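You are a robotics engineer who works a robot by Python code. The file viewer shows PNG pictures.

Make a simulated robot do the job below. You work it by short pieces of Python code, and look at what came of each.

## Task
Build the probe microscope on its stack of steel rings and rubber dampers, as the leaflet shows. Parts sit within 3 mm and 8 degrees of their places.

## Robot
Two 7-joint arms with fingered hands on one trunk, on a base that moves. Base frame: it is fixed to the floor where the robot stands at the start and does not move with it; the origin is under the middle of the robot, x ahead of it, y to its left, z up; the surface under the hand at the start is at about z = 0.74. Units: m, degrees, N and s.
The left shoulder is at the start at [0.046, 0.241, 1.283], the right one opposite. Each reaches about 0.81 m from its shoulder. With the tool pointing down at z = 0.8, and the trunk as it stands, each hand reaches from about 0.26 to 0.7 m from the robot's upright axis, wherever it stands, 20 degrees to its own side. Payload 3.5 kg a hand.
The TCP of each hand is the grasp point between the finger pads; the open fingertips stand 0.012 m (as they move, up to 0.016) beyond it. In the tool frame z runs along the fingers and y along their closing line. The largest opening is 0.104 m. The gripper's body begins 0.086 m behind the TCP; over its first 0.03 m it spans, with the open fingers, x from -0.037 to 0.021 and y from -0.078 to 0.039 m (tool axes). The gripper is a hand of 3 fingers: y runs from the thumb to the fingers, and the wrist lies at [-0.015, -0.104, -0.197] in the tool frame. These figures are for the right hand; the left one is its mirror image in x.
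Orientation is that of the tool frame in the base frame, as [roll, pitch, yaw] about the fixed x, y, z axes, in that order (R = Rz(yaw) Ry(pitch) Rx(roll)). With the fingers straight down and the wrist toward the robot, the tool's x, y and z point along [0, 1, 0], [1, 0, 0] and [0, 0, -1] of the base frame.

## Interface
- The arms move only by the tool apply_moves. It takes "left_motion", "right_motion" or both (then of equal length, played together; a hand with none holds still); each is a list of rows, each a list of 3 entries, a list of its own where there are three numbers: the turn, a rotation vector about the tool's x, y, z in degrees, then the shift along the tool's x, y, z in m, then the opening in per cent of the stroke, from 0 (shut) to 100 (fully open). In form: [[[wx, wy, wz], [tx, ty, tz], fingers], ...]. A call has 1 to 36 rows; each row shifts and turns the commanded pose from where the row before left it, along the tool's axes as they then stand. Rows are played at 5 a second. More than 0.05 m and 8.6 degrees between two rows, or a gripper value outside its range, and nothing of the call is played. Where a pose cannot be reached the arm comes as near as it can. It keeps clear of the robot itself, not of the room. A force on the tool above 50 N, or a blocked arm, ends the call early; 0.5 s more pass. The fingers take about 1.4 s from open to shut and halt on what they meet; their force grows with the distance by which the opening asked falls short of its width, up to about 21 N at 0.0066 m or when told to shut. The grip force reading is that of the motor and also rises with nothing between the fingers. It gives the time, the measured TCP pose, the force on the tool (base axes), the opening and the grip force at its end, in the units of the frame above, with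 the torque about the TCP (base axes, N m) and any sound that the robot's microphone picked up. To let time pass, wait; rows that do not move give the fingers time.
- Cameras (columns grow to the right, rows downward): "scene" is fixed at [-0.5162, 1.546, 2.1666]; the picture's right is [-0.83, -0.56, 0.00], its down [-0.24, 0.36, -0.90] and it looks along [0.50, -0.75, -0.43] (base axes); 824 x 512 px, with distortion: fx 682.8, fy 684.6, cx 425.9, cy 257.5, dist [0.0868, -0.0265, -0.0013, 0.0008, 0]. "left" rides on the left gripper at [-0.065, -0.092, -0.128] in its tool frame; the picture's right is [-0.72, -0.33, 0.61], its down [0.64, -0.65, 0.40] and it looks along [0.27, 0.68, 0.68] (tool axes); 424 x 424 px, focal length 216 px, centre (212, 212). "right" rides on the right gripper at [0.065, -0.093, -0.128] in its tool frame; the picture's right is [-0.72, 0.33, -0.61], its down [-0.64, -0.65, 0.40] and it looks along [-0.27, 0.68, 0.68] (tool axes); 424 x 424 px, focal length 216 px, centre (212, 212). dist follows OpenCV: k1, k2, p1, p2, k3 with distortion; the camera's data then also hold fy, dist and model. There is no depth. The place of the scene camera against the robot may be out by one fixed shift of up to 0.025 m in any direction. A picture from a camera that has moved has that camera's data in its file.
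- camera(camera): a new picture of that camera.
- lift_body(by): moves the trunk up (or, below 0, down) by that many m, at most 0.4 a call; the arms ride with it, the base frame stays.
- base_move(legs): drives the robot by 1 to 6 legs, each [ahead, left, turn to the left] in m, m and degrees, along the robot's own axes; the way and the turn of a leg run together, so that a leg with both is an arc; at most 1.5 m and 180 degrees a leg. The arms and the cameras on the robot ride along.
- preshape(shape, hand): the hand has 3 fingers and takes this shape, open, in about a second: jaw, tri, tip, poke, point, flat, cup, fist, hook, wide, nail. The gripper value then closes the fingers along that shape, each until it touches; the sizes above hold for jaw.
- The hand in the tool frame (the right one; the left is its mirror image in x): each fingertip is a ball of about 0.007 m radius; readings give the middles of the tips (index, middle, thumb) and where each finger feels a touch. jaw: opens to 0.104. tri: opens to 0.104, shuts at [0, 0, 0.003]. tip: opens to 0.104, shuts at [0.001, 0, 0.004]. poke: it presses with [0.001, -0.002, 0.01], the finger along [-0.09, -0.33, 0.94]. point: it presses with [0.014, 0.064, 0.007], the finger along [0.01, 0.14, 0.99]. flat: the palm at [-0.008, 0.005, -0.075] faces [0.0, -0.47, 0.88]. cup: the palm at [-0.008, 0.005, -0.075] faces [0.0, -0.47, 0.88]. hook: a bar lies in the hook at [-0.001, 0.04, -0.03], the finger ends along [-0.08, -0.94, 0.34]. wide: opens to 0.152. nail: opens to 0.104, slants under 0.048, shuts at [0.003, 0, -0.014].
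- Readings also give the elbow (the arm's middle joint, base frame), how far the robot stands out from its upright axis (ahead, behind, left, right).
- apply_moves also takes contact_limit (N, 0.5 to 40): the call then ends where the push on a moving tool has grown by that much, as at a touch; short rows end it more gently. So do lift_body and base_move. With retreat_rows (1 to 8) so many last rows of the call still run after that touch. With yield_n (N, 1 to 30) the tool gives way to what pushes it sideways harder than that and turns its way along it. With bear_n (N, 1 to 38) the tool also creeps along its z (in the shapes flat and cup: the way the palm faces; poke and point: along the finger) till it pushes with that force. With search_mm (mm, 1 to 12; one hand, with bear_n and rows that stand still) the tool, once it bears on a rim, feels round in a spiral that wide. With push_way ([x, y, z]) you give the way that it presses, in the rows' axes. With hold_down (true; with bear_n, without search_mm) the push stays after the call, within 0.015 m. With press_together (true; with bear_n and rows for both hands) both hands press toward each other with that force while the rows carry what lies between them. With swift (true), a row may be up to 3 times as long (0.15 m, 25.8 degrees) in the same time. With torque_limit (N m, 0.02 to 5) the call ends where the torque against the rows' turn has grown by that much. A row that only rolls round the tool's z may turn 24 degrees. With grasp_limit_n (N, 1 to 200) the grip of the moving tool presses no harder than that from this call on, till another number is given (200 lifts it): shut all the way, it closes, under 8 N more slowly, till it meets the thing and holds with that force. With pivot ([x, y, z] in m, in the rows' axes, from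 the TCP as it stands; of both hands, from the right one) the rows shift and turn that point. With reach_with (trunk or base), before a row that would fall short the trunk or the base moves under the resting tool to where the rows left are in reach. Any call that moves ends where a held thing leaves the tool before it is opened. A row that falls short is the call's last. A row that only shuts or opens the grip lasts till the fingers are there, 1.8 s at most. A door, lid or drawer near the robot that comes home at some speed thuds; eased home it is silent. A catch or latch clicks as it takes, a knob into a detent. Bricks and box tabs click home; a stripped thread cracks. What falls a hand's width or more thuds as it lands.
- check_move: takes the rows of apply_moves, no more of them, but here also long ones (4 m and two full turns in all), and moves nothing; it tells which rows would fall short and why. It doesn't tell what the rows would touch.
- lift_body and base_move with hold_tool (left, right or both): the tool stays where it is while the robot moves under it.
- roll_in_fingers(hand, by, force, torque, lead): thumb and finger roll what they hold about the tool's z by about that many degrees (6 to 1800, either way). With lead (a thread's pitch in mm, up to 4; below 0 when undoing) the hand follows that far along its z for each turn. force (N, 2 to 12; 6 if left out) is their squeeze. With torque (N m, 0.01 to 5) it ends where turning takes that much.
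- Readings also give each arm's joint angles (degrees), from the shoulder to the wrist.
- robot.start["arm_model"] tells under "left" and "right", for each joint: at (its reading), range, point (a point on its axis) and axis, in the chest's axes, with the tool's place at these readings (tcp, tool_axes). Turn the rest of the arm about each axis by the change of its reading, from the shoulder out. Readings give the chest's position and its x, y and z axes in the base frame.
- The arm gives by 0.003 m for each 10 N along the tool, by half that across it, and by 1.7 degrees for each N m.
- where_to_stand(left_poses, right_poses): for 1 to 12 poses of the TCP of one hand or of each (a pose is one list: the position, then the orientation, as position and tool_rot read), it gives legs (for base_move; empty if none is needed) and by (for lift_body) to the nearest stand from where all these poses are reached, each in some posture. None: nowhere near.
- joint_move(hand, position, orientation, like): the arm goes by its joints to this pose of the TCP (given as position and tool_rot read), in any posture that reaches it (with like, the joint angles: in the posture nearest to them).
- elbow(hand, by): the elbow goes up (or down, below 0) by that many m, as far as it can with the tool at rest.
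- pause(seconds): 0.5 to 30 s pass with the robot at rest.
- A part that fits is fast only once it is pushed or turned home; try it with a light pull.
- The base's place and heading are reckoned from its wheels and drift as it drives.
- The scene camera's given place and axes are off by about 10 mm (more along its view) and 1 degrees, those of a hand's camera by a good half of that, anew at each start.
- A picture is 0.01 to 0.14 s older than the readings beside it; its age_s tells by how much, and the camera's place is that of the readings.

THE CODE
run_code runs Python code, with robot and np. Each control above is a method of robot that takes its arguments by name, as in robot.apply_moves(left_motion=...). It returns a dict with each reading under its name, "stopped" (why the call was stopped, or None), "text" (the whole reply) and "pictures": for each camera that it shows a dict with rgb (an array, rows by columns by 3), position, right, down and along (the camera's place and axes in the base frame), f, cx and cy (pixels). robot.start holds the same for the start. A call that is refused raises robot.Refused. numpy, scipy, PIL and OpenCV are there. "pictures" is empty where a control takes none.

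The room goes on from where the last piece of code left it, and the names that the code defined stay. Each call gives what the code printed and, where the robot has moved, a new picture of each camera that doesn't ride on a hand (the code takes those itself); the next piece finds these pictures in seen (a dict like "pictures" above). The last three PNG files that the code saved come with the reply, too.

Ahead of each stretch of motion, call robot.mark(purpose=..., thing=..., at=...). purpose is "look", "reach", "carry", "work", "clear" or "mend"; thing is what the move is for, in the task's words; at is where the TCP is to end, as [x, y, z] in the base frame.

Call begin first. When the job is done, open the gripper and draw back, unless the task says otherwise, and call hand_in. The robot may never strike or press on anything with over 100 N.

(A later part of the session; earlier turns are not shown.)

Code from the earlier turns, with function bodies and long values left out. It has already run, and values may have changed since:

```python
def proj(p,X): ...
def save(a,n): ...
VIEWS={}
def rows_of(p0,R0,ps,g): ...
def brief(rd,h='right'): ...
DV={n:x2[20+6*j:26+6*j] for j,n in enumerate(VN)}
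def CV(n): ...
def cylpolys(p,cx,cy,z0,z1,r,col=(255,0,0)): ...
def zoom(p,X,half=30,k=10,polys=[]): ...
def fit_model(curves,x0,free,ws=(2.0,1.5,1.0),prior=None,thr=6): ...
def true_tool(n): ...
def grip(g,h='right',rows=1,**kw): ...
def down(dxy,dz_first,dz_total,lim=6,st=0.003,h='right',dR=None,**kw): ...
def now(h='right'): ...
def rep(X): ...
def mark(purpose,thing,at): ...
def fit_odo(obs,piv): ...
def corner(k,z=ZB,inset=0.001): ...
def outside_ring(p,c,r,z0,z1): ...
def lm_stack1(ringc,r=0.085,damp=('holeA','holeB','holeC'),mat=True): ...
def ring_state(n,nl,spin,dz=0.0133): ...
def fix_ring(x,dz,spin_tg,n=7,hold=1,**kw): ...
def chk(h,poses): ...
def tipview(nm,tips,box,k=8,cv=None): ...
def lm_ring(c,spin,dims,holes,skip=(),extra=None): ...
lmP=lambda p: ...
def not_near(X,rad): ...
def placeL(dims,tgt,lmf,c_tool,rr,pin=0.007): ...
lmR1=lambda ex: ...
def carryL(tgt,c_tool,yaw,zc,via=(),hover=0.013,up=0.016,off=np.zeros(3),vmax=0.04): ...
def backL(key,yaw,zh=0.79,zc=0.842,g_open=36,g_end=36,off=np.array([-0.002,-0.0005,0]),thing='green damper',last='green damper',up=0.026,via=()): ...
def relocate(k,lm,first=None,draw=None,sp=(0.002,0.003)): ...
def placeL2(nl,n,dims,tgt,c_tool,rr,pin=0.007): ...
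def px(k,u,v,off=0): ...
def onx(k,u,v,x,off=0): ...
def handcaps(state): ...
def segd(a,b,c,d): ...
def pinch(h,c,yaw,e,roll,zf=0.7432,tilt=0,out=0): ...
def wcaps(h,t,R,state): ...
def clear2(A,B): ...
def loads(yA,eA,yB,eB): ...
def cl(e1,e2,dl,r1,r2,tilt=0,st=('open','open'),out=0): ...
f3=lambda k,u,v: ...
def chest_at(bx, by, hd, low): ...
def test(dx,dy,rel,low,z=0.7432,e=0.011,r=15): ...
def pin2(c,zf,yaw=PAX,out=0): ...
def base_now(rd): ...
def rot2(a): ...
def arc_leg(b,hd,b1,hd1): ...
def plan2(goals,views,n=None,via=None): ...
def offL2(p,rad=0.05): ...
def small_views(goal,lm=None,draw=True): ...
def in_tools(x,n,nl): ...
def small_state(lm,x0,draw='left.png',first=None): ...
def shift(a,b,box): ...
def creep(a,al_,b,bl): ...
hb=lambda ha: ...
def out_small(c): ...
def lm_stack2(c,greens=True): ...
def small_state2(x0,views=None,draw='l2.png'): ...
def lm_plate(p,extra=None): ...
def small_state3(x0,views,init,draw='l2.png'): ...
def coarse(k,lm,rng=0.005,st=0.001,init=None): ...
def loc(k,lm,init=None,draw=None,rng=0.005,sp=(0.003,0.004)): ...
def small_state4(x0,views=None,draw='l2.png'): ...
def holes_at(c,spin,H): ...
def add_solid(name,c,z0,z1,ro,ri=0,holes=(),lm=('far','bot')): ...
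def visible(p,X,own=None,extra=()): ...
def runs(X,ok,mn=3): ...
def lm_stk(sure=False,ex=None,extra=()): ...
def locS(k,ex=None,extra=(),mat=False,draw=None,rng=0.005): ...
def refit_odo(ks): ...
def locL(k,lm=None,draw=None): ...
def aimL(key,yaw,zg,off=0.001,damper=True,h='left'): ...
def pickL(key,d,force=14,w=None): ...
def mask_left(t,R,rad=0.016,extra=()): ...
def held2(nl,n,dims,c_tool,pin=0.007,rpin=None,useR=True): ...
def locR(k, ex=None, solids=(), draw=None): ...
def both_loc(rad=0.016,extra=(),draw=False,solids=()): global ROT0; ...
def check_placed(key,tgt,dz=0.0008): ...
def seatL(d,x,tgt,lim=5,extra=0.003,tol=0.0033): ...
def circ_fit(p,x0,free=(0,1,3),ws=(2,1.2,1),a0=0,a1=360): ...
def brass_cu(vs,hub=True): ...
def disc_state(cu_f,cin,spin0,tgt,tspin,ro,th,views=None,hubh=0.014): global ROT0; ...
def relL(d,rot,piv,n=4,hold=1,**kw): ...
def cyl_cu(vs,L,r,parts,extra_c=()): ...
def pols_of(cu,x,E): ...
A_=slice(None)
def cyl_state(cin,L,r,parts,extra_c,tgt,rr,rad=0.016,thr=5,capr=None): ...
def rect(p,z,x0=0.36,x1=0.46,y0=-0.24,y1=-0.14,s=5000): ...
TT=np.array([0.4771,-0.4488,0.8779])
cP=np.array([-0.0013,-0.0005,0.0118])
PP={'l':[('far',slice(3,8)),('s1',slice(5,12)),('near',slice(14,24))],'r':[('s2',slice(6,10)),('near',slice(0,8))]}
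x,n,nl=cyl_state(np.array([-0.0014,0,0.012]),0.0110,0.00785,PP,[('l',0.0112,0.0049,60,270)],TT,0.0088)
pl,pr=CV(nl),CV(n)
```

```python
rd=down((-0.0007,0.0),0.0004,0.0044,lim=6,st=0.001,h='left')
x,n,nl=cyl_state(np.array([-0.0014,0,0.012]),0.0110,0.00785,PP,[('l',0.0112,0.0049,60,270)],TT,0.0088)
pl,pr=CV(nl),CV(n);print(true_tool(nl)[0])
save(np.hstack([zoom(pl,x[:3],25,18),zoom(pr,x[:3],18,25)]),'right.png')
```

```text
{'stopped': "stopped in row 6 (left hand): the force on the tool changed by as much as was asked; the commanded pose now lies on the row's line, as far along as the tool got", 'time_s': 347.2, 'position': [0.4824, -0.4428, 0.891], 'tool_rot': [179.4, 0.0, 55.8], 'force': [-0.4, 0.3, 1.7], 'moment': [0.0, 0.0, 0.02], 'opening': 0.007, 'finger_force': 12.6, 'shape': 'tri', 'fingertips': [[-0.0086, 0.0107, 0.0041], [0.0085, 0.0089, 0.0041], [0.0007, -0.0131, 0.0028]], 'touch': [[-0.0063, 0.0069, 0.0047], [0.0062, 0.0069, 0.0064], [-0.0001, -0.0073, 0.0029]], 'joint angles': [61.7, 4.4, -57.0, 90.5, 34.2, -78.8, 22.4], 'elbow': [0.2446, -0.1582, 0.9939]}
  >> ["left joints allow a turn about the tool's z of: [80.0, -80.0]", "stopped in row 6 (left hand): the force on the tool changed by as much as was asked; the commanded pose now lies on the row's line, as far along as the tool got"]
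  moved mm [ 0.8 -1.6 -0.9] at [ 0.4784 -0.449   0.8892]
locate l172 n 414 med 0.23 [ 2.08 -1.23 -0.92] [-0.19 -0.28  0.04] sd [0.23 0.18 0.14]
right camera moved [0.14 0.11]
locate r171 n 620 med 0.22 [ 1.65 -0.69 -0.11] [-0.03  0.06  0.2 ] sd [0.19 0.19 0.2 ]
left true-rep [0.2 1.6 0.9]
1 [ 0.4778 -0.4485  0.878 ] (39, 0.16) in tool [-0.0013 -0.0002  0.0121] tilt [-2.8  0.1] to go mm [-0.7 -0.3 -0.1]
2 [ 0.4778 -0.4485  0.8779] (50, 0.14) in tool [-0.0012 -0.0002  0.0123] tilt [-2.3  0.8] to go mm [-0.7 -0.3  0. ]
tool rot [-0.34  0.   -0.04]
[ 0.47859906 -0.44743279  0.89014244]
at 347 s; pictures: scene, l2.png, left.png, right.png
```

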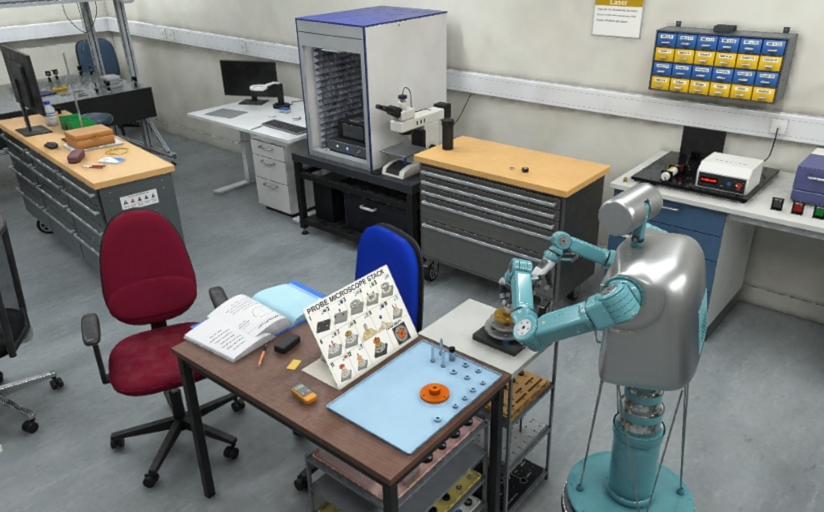

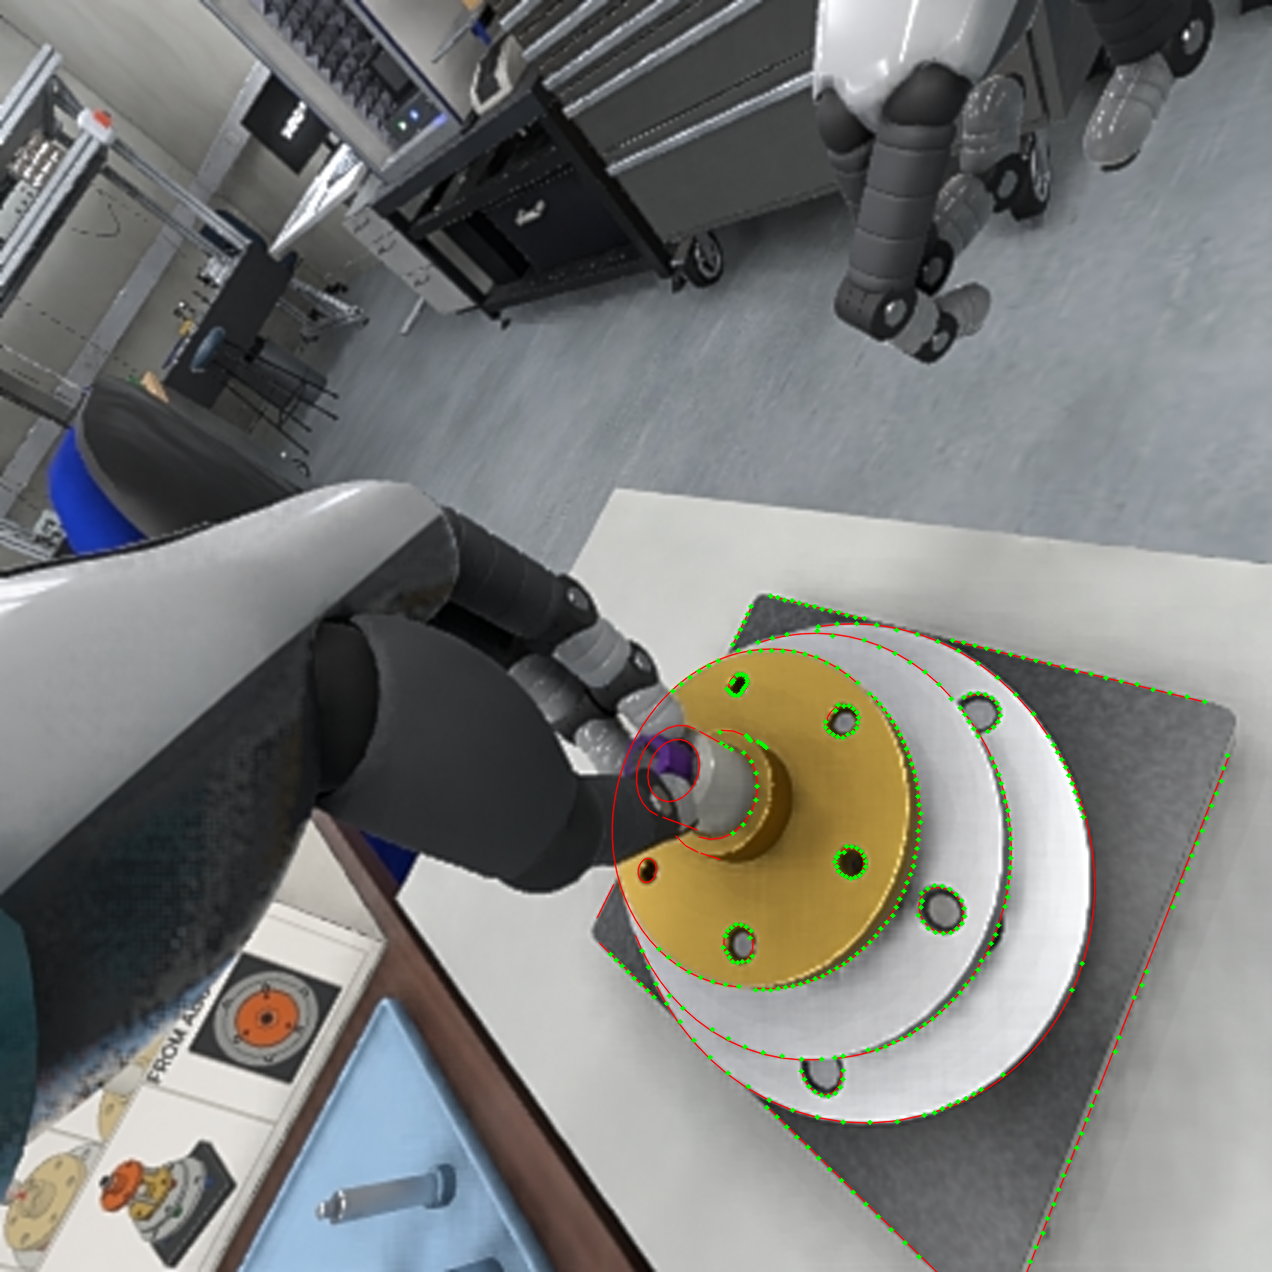

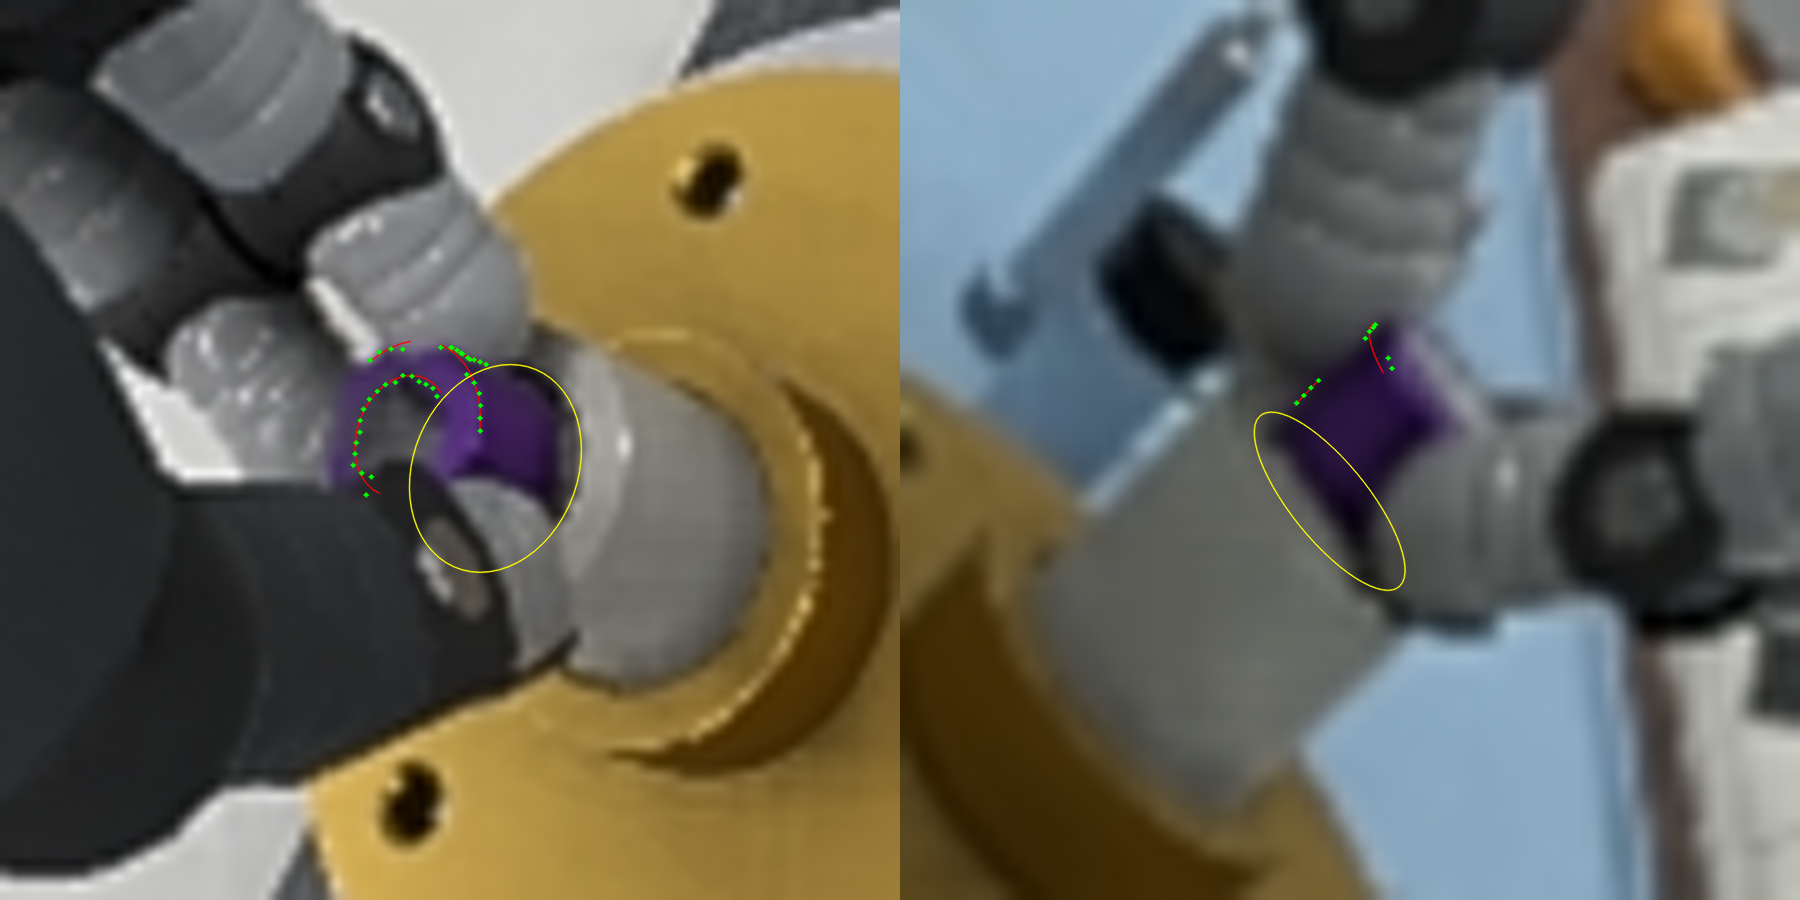

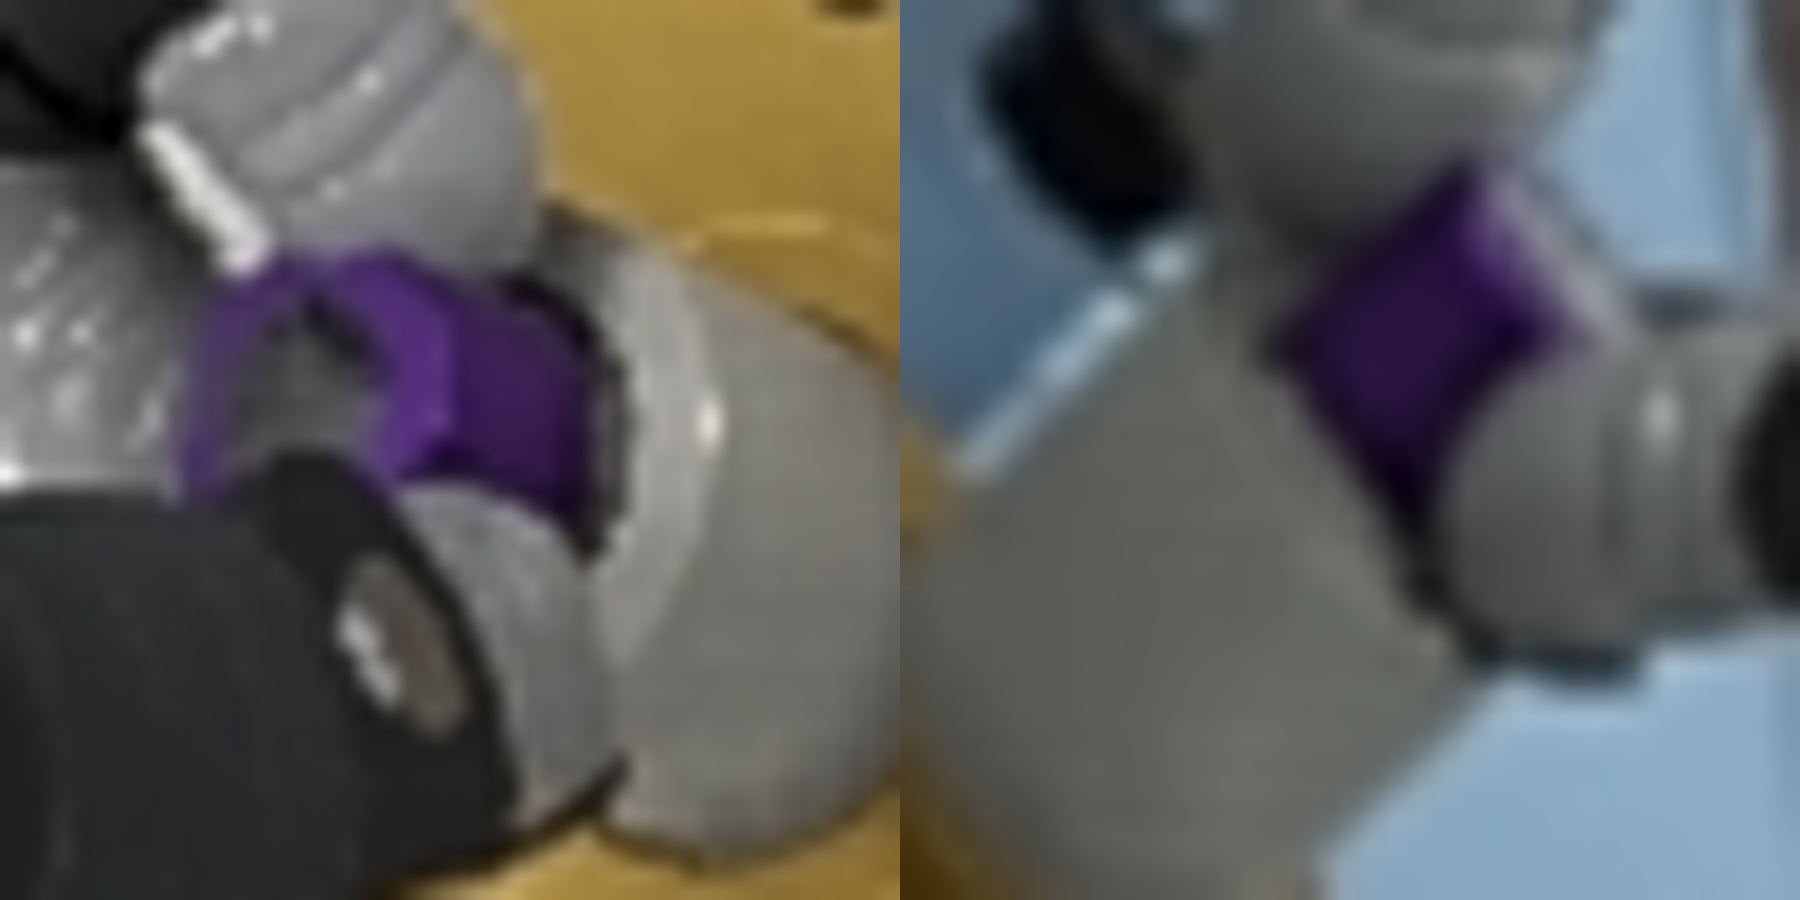

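```python
p0,R0=now('left')
ps=[(p0+np.array(d)/1000,R0) for d in [(-0.5,-0.1,0.7),(-1.3,-0.4,0.7),(-1.3,-0.4,-0.3),(-1.3,-0.4,-0.7),(-1.3,-0.4,-0.7)]]
rd=robot.apply_moves(left_motion=rows_of(p0,R0,ps,0),grasp_limit_n=5);brief(rd,'left')
x,n,nl=cyl_state(np.array([-0.001,0,0.012]),0.0110,0.00785,PP,[('l',0.0112,0.0049,60,270)],TT,0.0088)
pl,pr=CV(nl),CV(n);print(true_tool(nl)[0])
save(np.hstack([zoom(pl,x[:3],25,18),zoom(pr,x[:3],18,25)]),'right.png')
```

```text
{'stopped': None, 'time_s': 348.2, 'position': [0.4809, -0.444, 0.8916], 'tool_rot': [179.8, -0.2, 55.7], 'force': [-0.6, 0.3, 2.8], 'moment': [-0.01, -0.02, 0.02], 'opening': 0.0069, 'finger_force': 5.3, 'shape': 'tri', 'fingertips': [[-0.0086, 0.0107, 0.0041], [0.0085, 0.0089, 0.0041], [0.0009, -0.0129, 0.0043]], 'touch': [[-0.0061, 0.008, 0.0049], [0.0061, 0.0065, 0.0049], [0.0012, -0.0084, 0.0033]], 'joint angles': [61.9, 4.2, -57.2, 90.6, 34.1, -79.3, 22.6], 'elbow': [0.2476, -0.1558, 0.9933]}
  >> ["left joints allow a turn about the tool's z of: [80.0, -80.0]"]
locate l174 n 419 med 0.22 [ 1.04 -1.75 -0.51] [-0.27 -0.29 -0.12] sd [0.23 0.17 0.13]
left true-rep [-0.7  1.2  0.6]
1 [ 0.4761 -0.4482  0.8784] (41, 0.14) in tool [-0.0006 -0.0008  0.0119] tilt [1.3 0.2] to go mm [ 1.  -0.6 -0.5]
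2 [ 0.4764 -0.4484  0.8783] (51, 0.23) in tool [-0.0005 -0.0004  0.012 ] tilt [ 0.2 -1. ] to go mm [ 0.7 -0.4 -0.4]
tool rot [-0.39 -0.05  0.12]
[ 0.47699044 -0.44812227  0.89031058]
at 348 s; pictures: scene, l2.png, left.png, right.png
```

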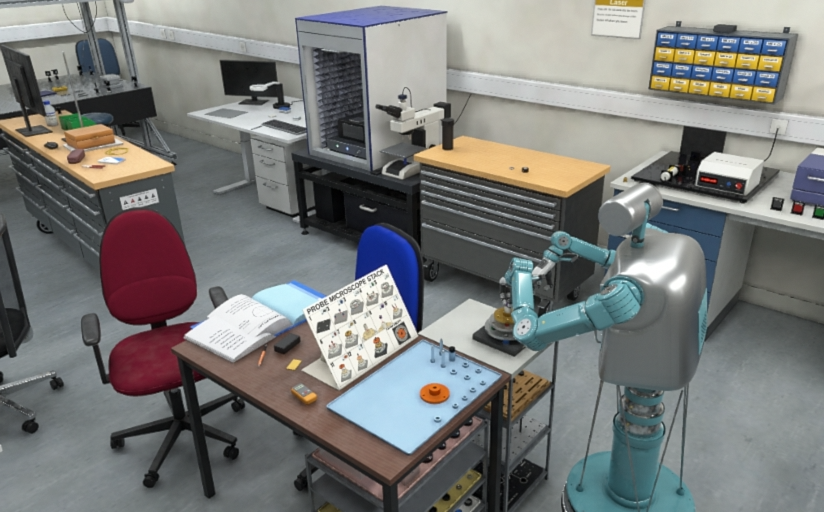

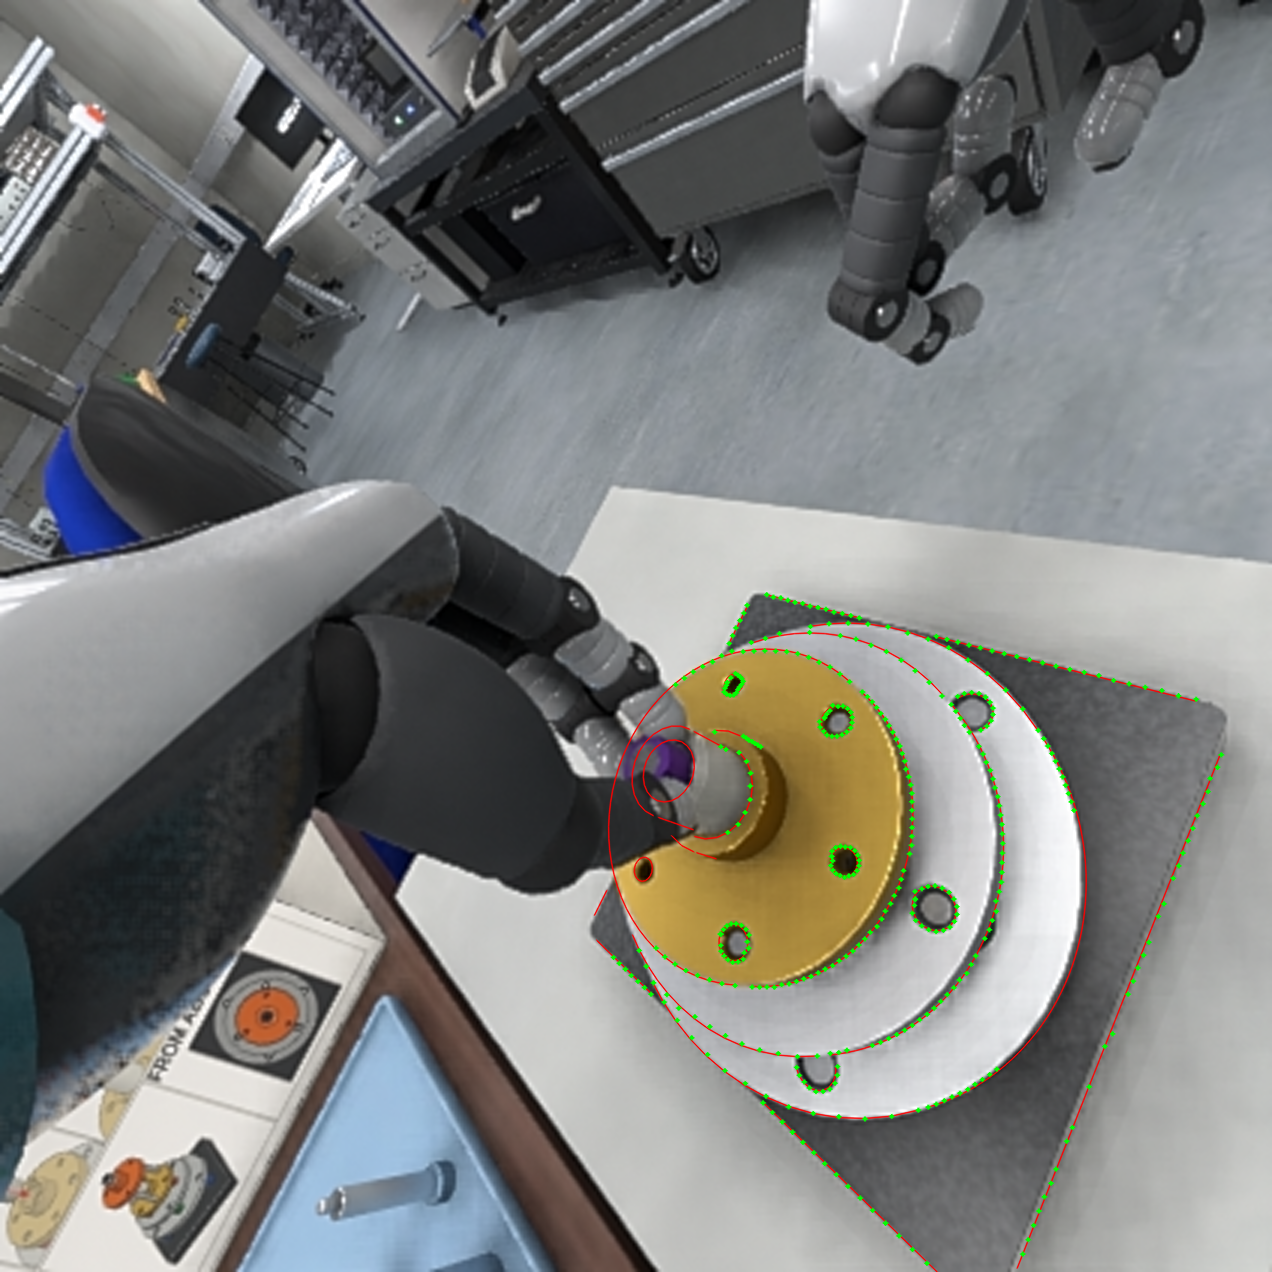

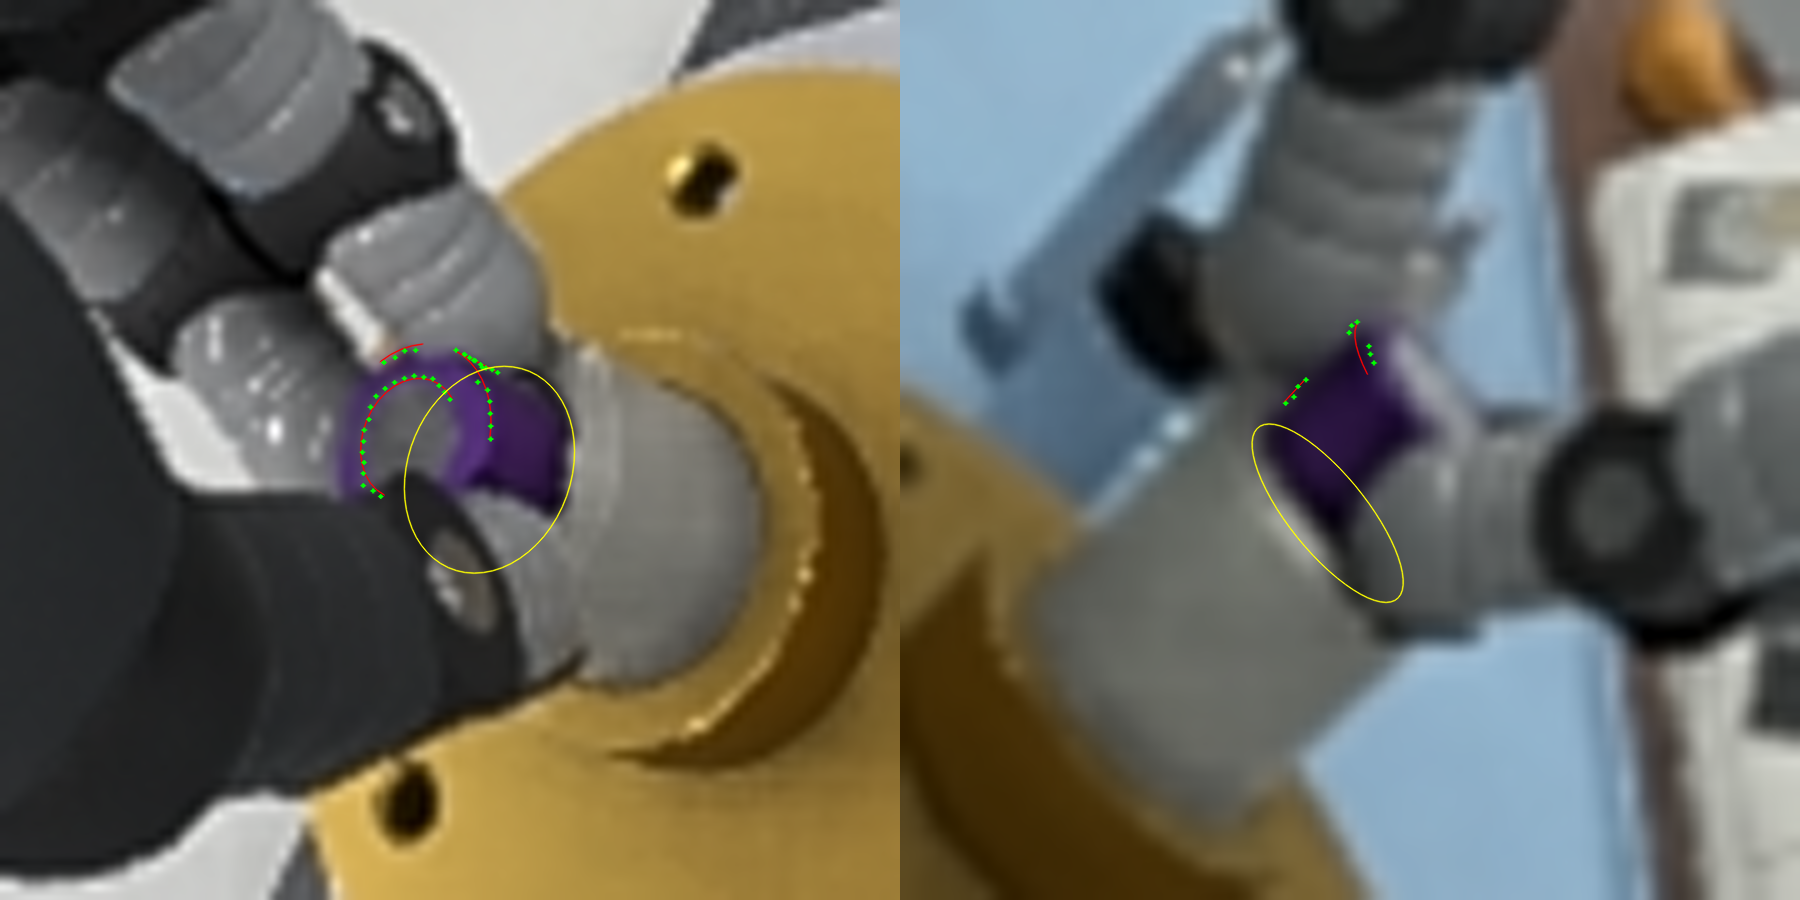

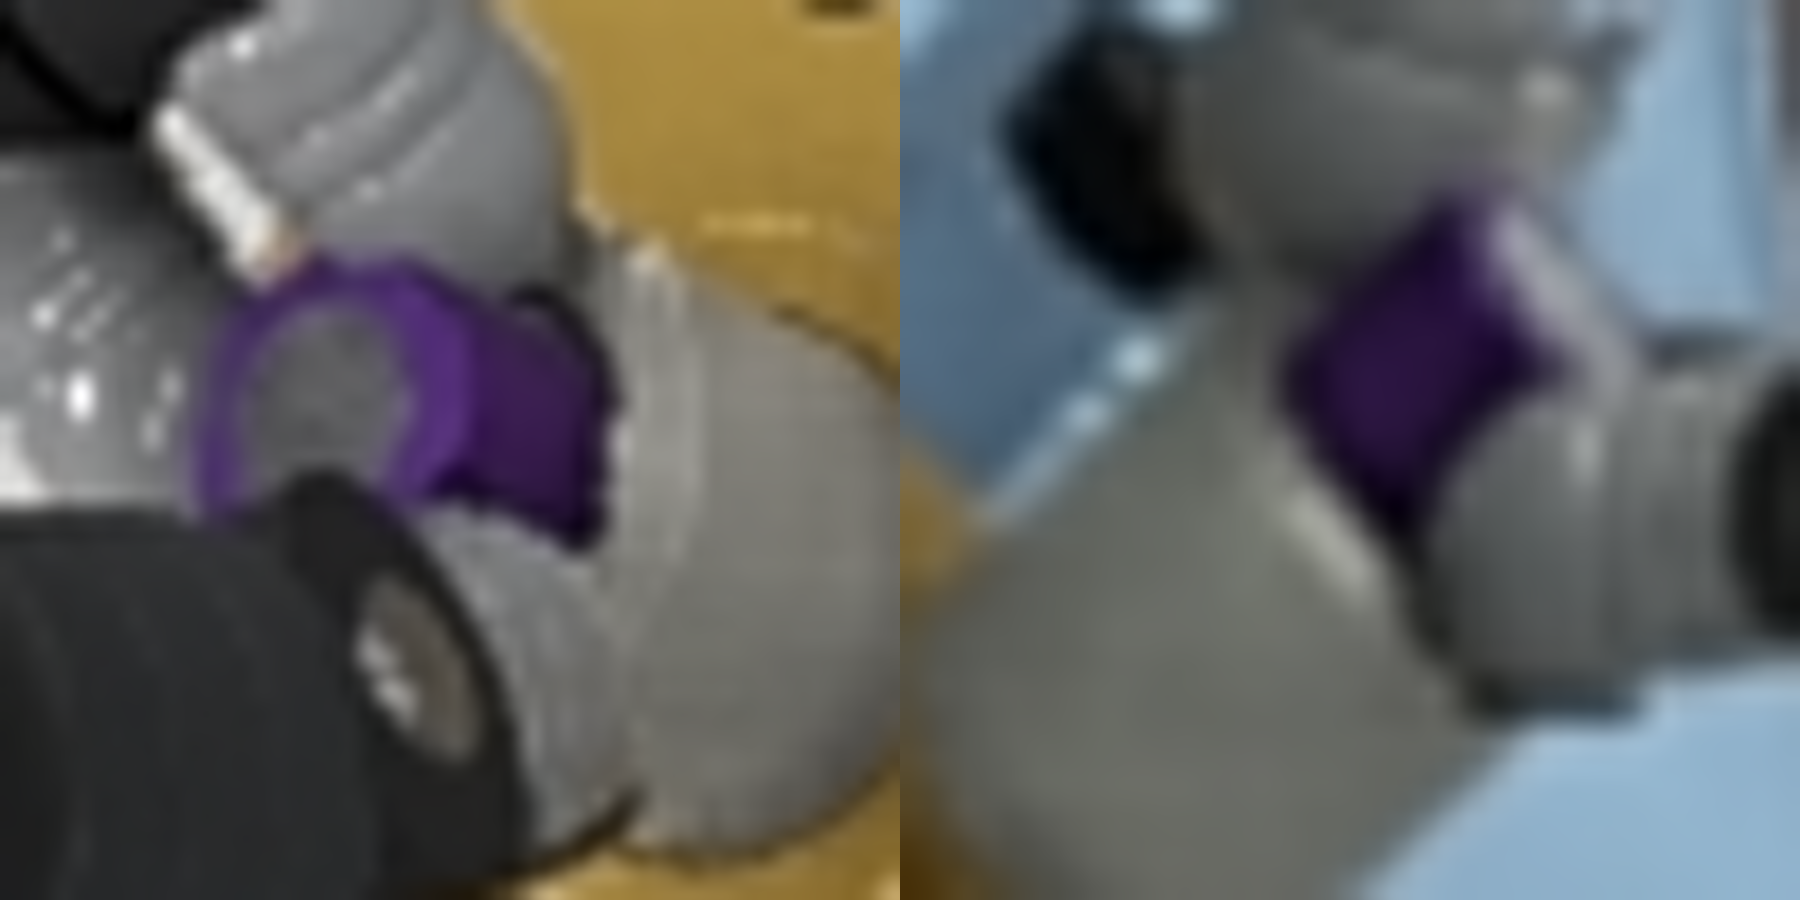

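```python
mark('clear','purple sample',[0.477,-0.448,0.912])
rd=grip(26,'left')
n,nl=both_loc(0.024);pl,pr=CV(nl),CV(n)
vs=[(pl,None),(pr,None)]
cu=cyl_cu(vs,0.011,0.00785,{'l':[('far',slice(0,16)),('s1',slice(6,12)),('near',slice(10,24))],'r':[('s2',slice(0,6)),('near',slice(0,10))]},[('l',0.0112,0.0049,0,360)])
x,st_,E=fit_model(cu,np.r_[0.4771,-0.4488,0.8742,0,0],range(5),ws=(2.5,1.5,1),thr=5,prior=np.array([.001,.001,.002,.05,.05]))
print(np.round(x[:3],4),st_,np.degrees(x[3:]));pol=pols_of(cu,x,E)
save(np.vstack([np.hstack([zoom(pl,x[:3],25,18),zoom(pr,x[:3],18,25)]),np.hstack([zoom(pl,x[:3],25,18,pol['l']),zoom(pr,x[:3],18,25,pol['r'])])]),'right.png')
```

```text
{'stopped': None, 'time_s': 349.7, 'position': [0.4794, -0.4428, 0.889], 'tool_rot': [179.9, -0.2, 55.7], 'force': [0.5, 0.7, -0.3], 'mean force': [0.06, 0.18, 1.22], 'moment': [0.0, 0.0, -0.02], 'opening': 0.028, 'finger_force': 0.0, 'shape': 'tri', 'fingertips': [[-0.0092, 0.0207, 0.0046], [0.0092, 0.0225, 0.0029], [-0.0003, -0.0211, 0.0032]], 'joint angles': [61.8, 4.2, -57.2, 90.5, 34.1, -79.3, 22.6], 'elbow': [0.2459, -0.1593, 0.9929]}
  >> ["left joints allow a turn about the tool's z of: [80.0, -80.0]"]
locate l176 n 394 med 0.22 [ 2.   -0.01 -0.74] [-0.11 -0.31  0.06] sd [0.24 0.18 0.14]
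left true-rep [0.9 0.8 0.6]
[ 0.4757 -0.4485  0.8752] (70, 0.19) [-0.1510107   1.87764671]
at 350 s; pictures: scene, right.png
```

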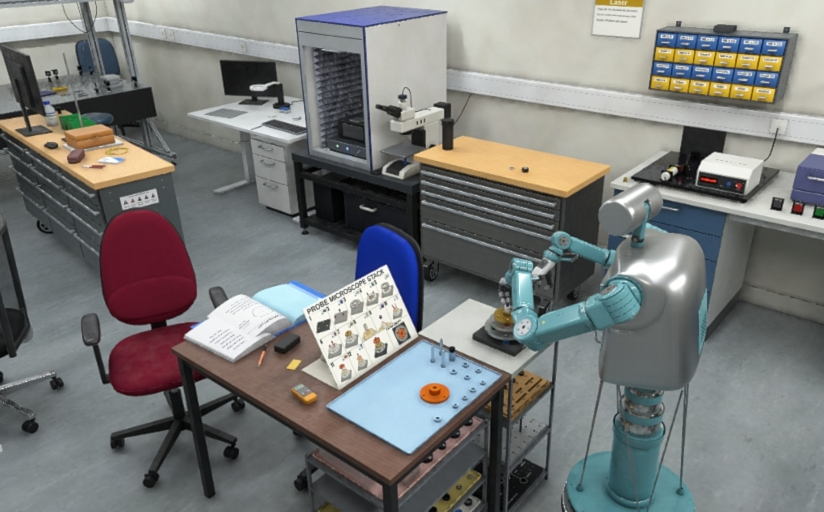

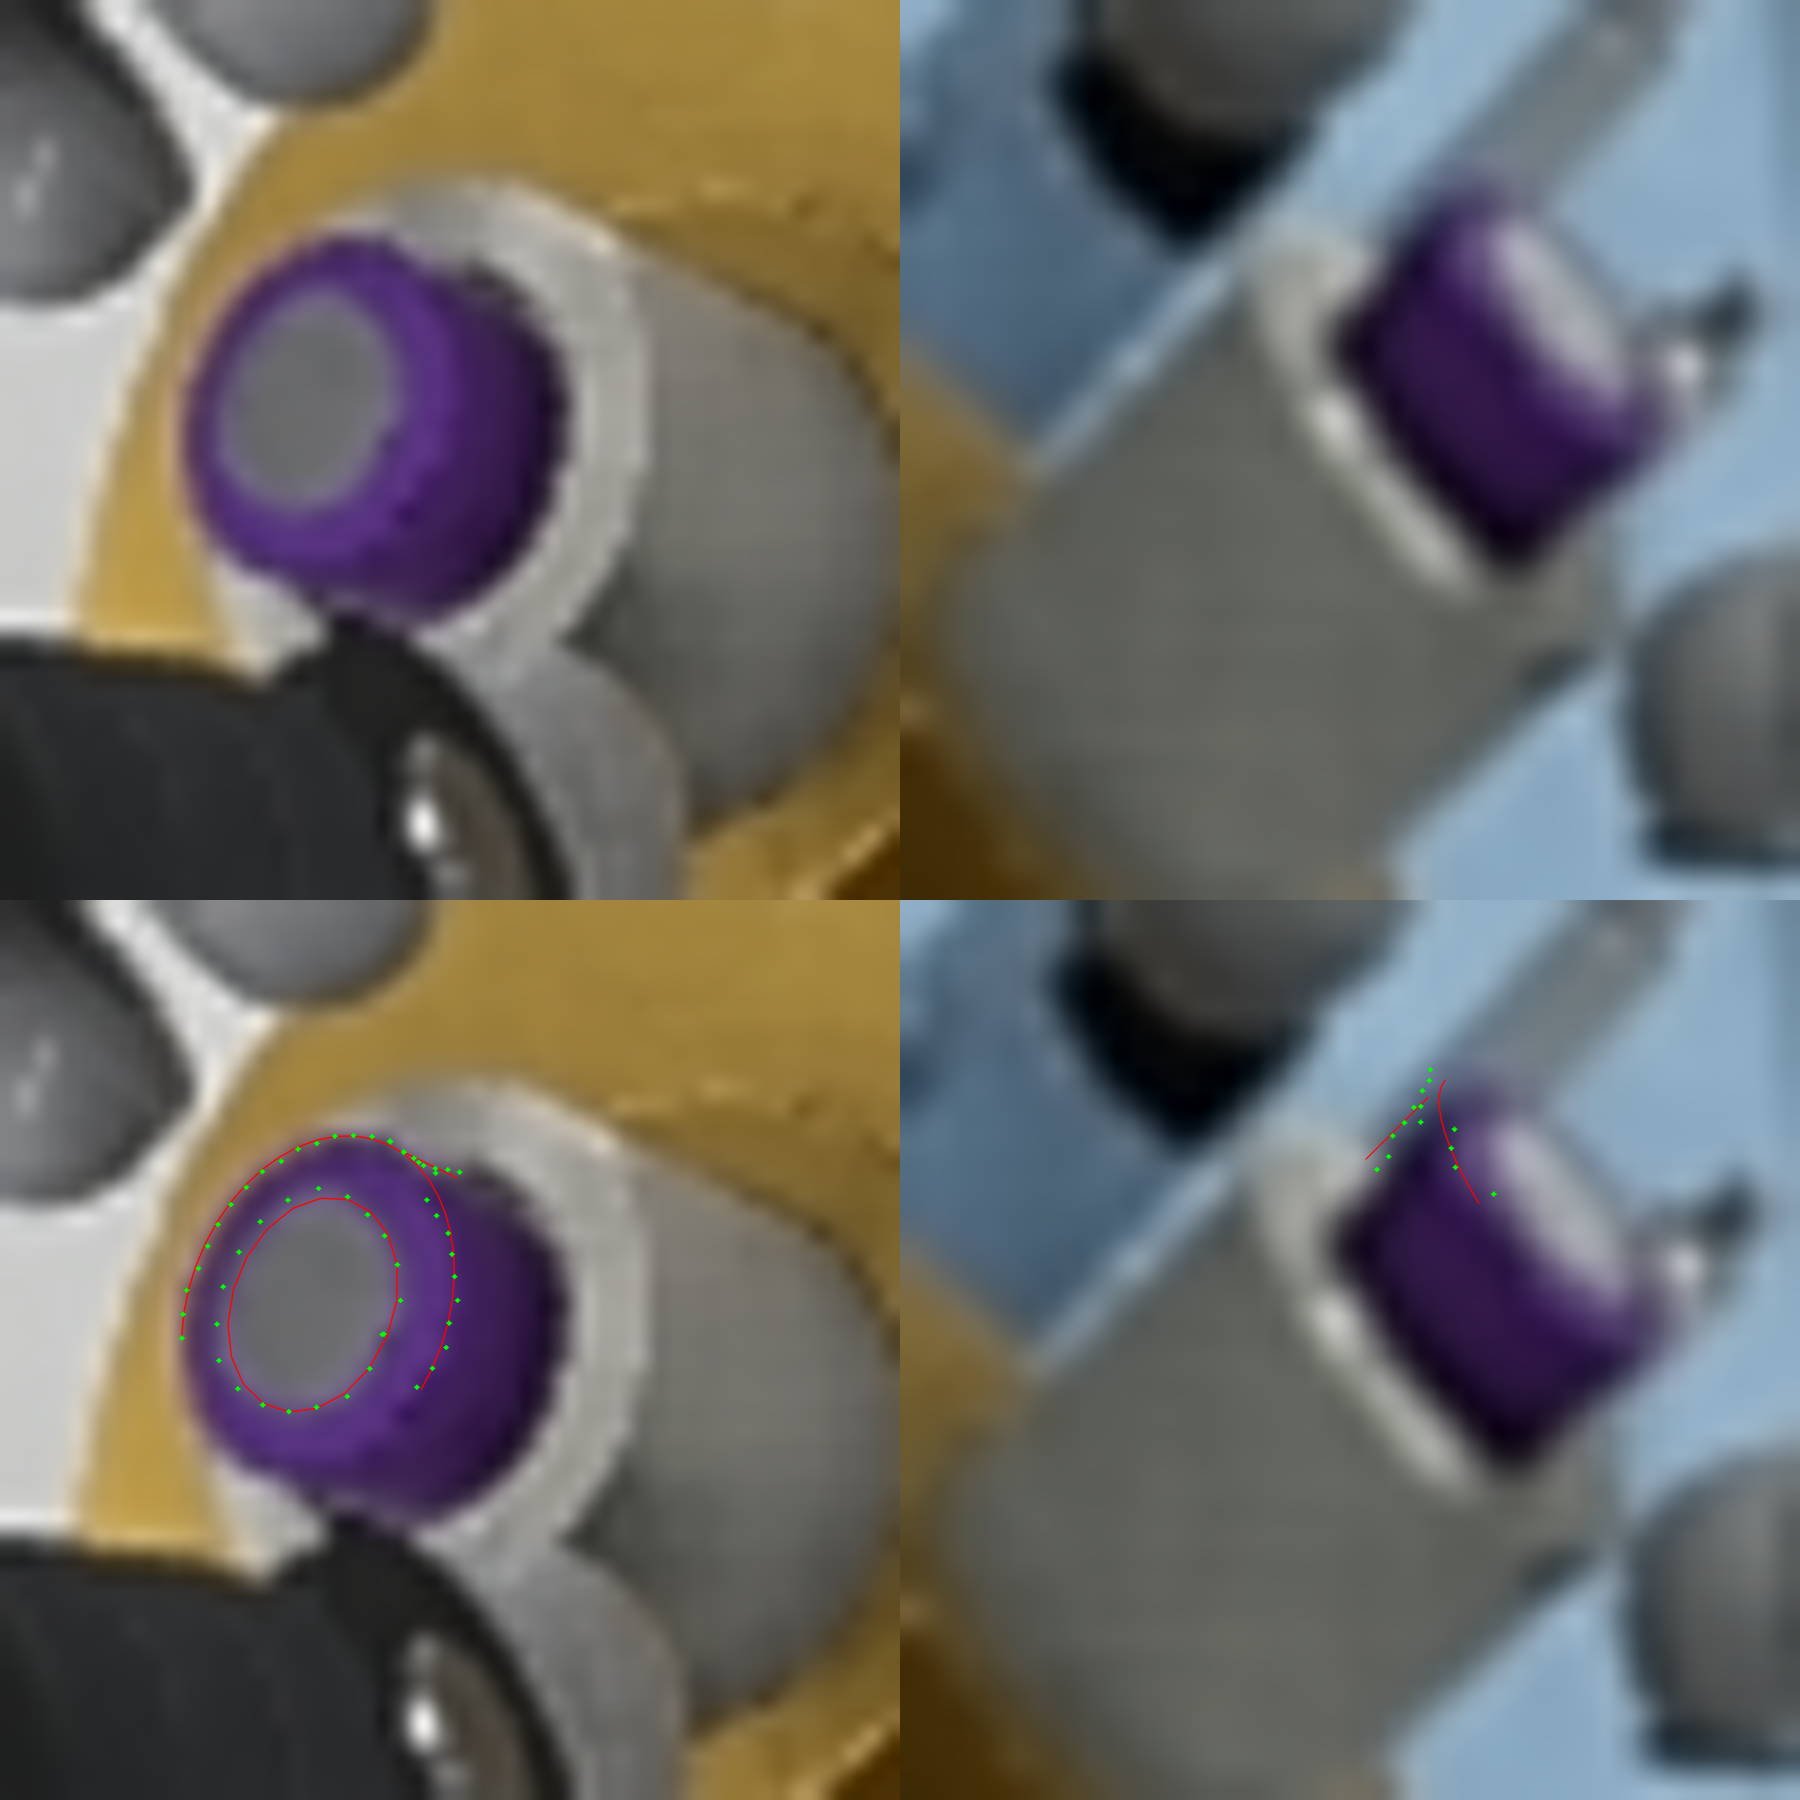

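```python
add_solid('purple',(0.4766,-0.4487),0.8779,0.8862,0.00785,0,(),lm=('far',))
PO={'post2':(0.574,-0.149),'post1':(0.623,-0.155),'post3':(0.6223,-0.211)}
for nm,xy in PO.items():
    P=np.r_[xy,0.785];c=[]
    for k,v in VIEWS.items():
        if k not in DV: continue
        p=CV(k);d=P-p['position'];z=d@p['along']
        if z<0.05: continue
        uv=proj(p,np.array([np.r_[xy,0.745],np.r_[xy,0.81]]))
        if (uv>8).all() and (uv<416).all(): c.append((round(float(z),3),k))
    c.sort();print(nm,c[:22])
ks=['l161','l163','r95','r97','l96','l98']
ims=[]
for k in ks:
    p=CV(k);pol=[]
    for xy in PO.values(): pol+=cylpolys(p,*xy,0.753,0.803,0.0055,(255,255,0))+cylpolys(p,*xy,0.803,0.81,0.003,(255,0,0))
    ims.append(zoom(p,np.array([0.605,-0.175,0.78]),65,5,pol))
save(np.vstack([np.hstack(ims[:3]),np.hstack(ims[3:])]),'left.png')
```

```text
post2 [(0.159, 'r107'), (0.193, 'r95'), (0.201, 'r9'), (0.214, 'l102'), (0.216, 'l104'), (0.217, 'l76'), (0.22, 'l100'), (0.221, 'r4'), (0.226, 'l1'), (0.226, 'l163'), (0.226, 'l164'), (0.23, 'l83'), (0.234, 'l75'), (0.235, 'l98'), (0.24, 'l161'), (0.247, 'l81'), (0.248, 'r3'), (0.265, 'l74'), (0.269, 'r1'), (0.27, 'l132'), (0.275, 'l125'), (0.282, 'l120')]
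post1 [(0.075, 'r99'), (0.077, 'r101'), (0.079, 'r103'), (0.094, 'r97'), (0.158, 'r107'), (0.192, 'r95'), (0.234, 'l163'), (0.234, 'l164'), (0.236, 'r9'), (0.241, 'l102'), (0.243, 'l104'), (0.246, 'l100'), (0.248, 'l161'), (0.25, 'l76'), (0.254, 'r4'), (0.261, 'l98'), (0.262, 'l83'), (0.267, 'l75'), (0.279, 'l81'), (0.284, 'r3'), (0.297, 'l74'), (0.305, 'r1')]
post3 [(0.152, 'r95'), (0.21, 'l161'), (0.228, 'r9'), (0.242, 'r4'), (0.249, 'r14'), (0.264, 'r13'), (0.272, 'l76'), (0.276, 'l138'), (0.278, 'l102'), (0.28, 'l104'), (0.28, 'l136'), (0.281, 'r3'), (0.284, 'l100'), (0.285, 'l83'), (0.286, 'l134'), (0.289, 'l75'), (0.299, 'l98'), (0.301, 'l81'), (0.305, 'l132'), (0.306, 'l170'), (0.306, 'l172'), (0.308, 'l174')]
at 350 s; pictures: left.png
```

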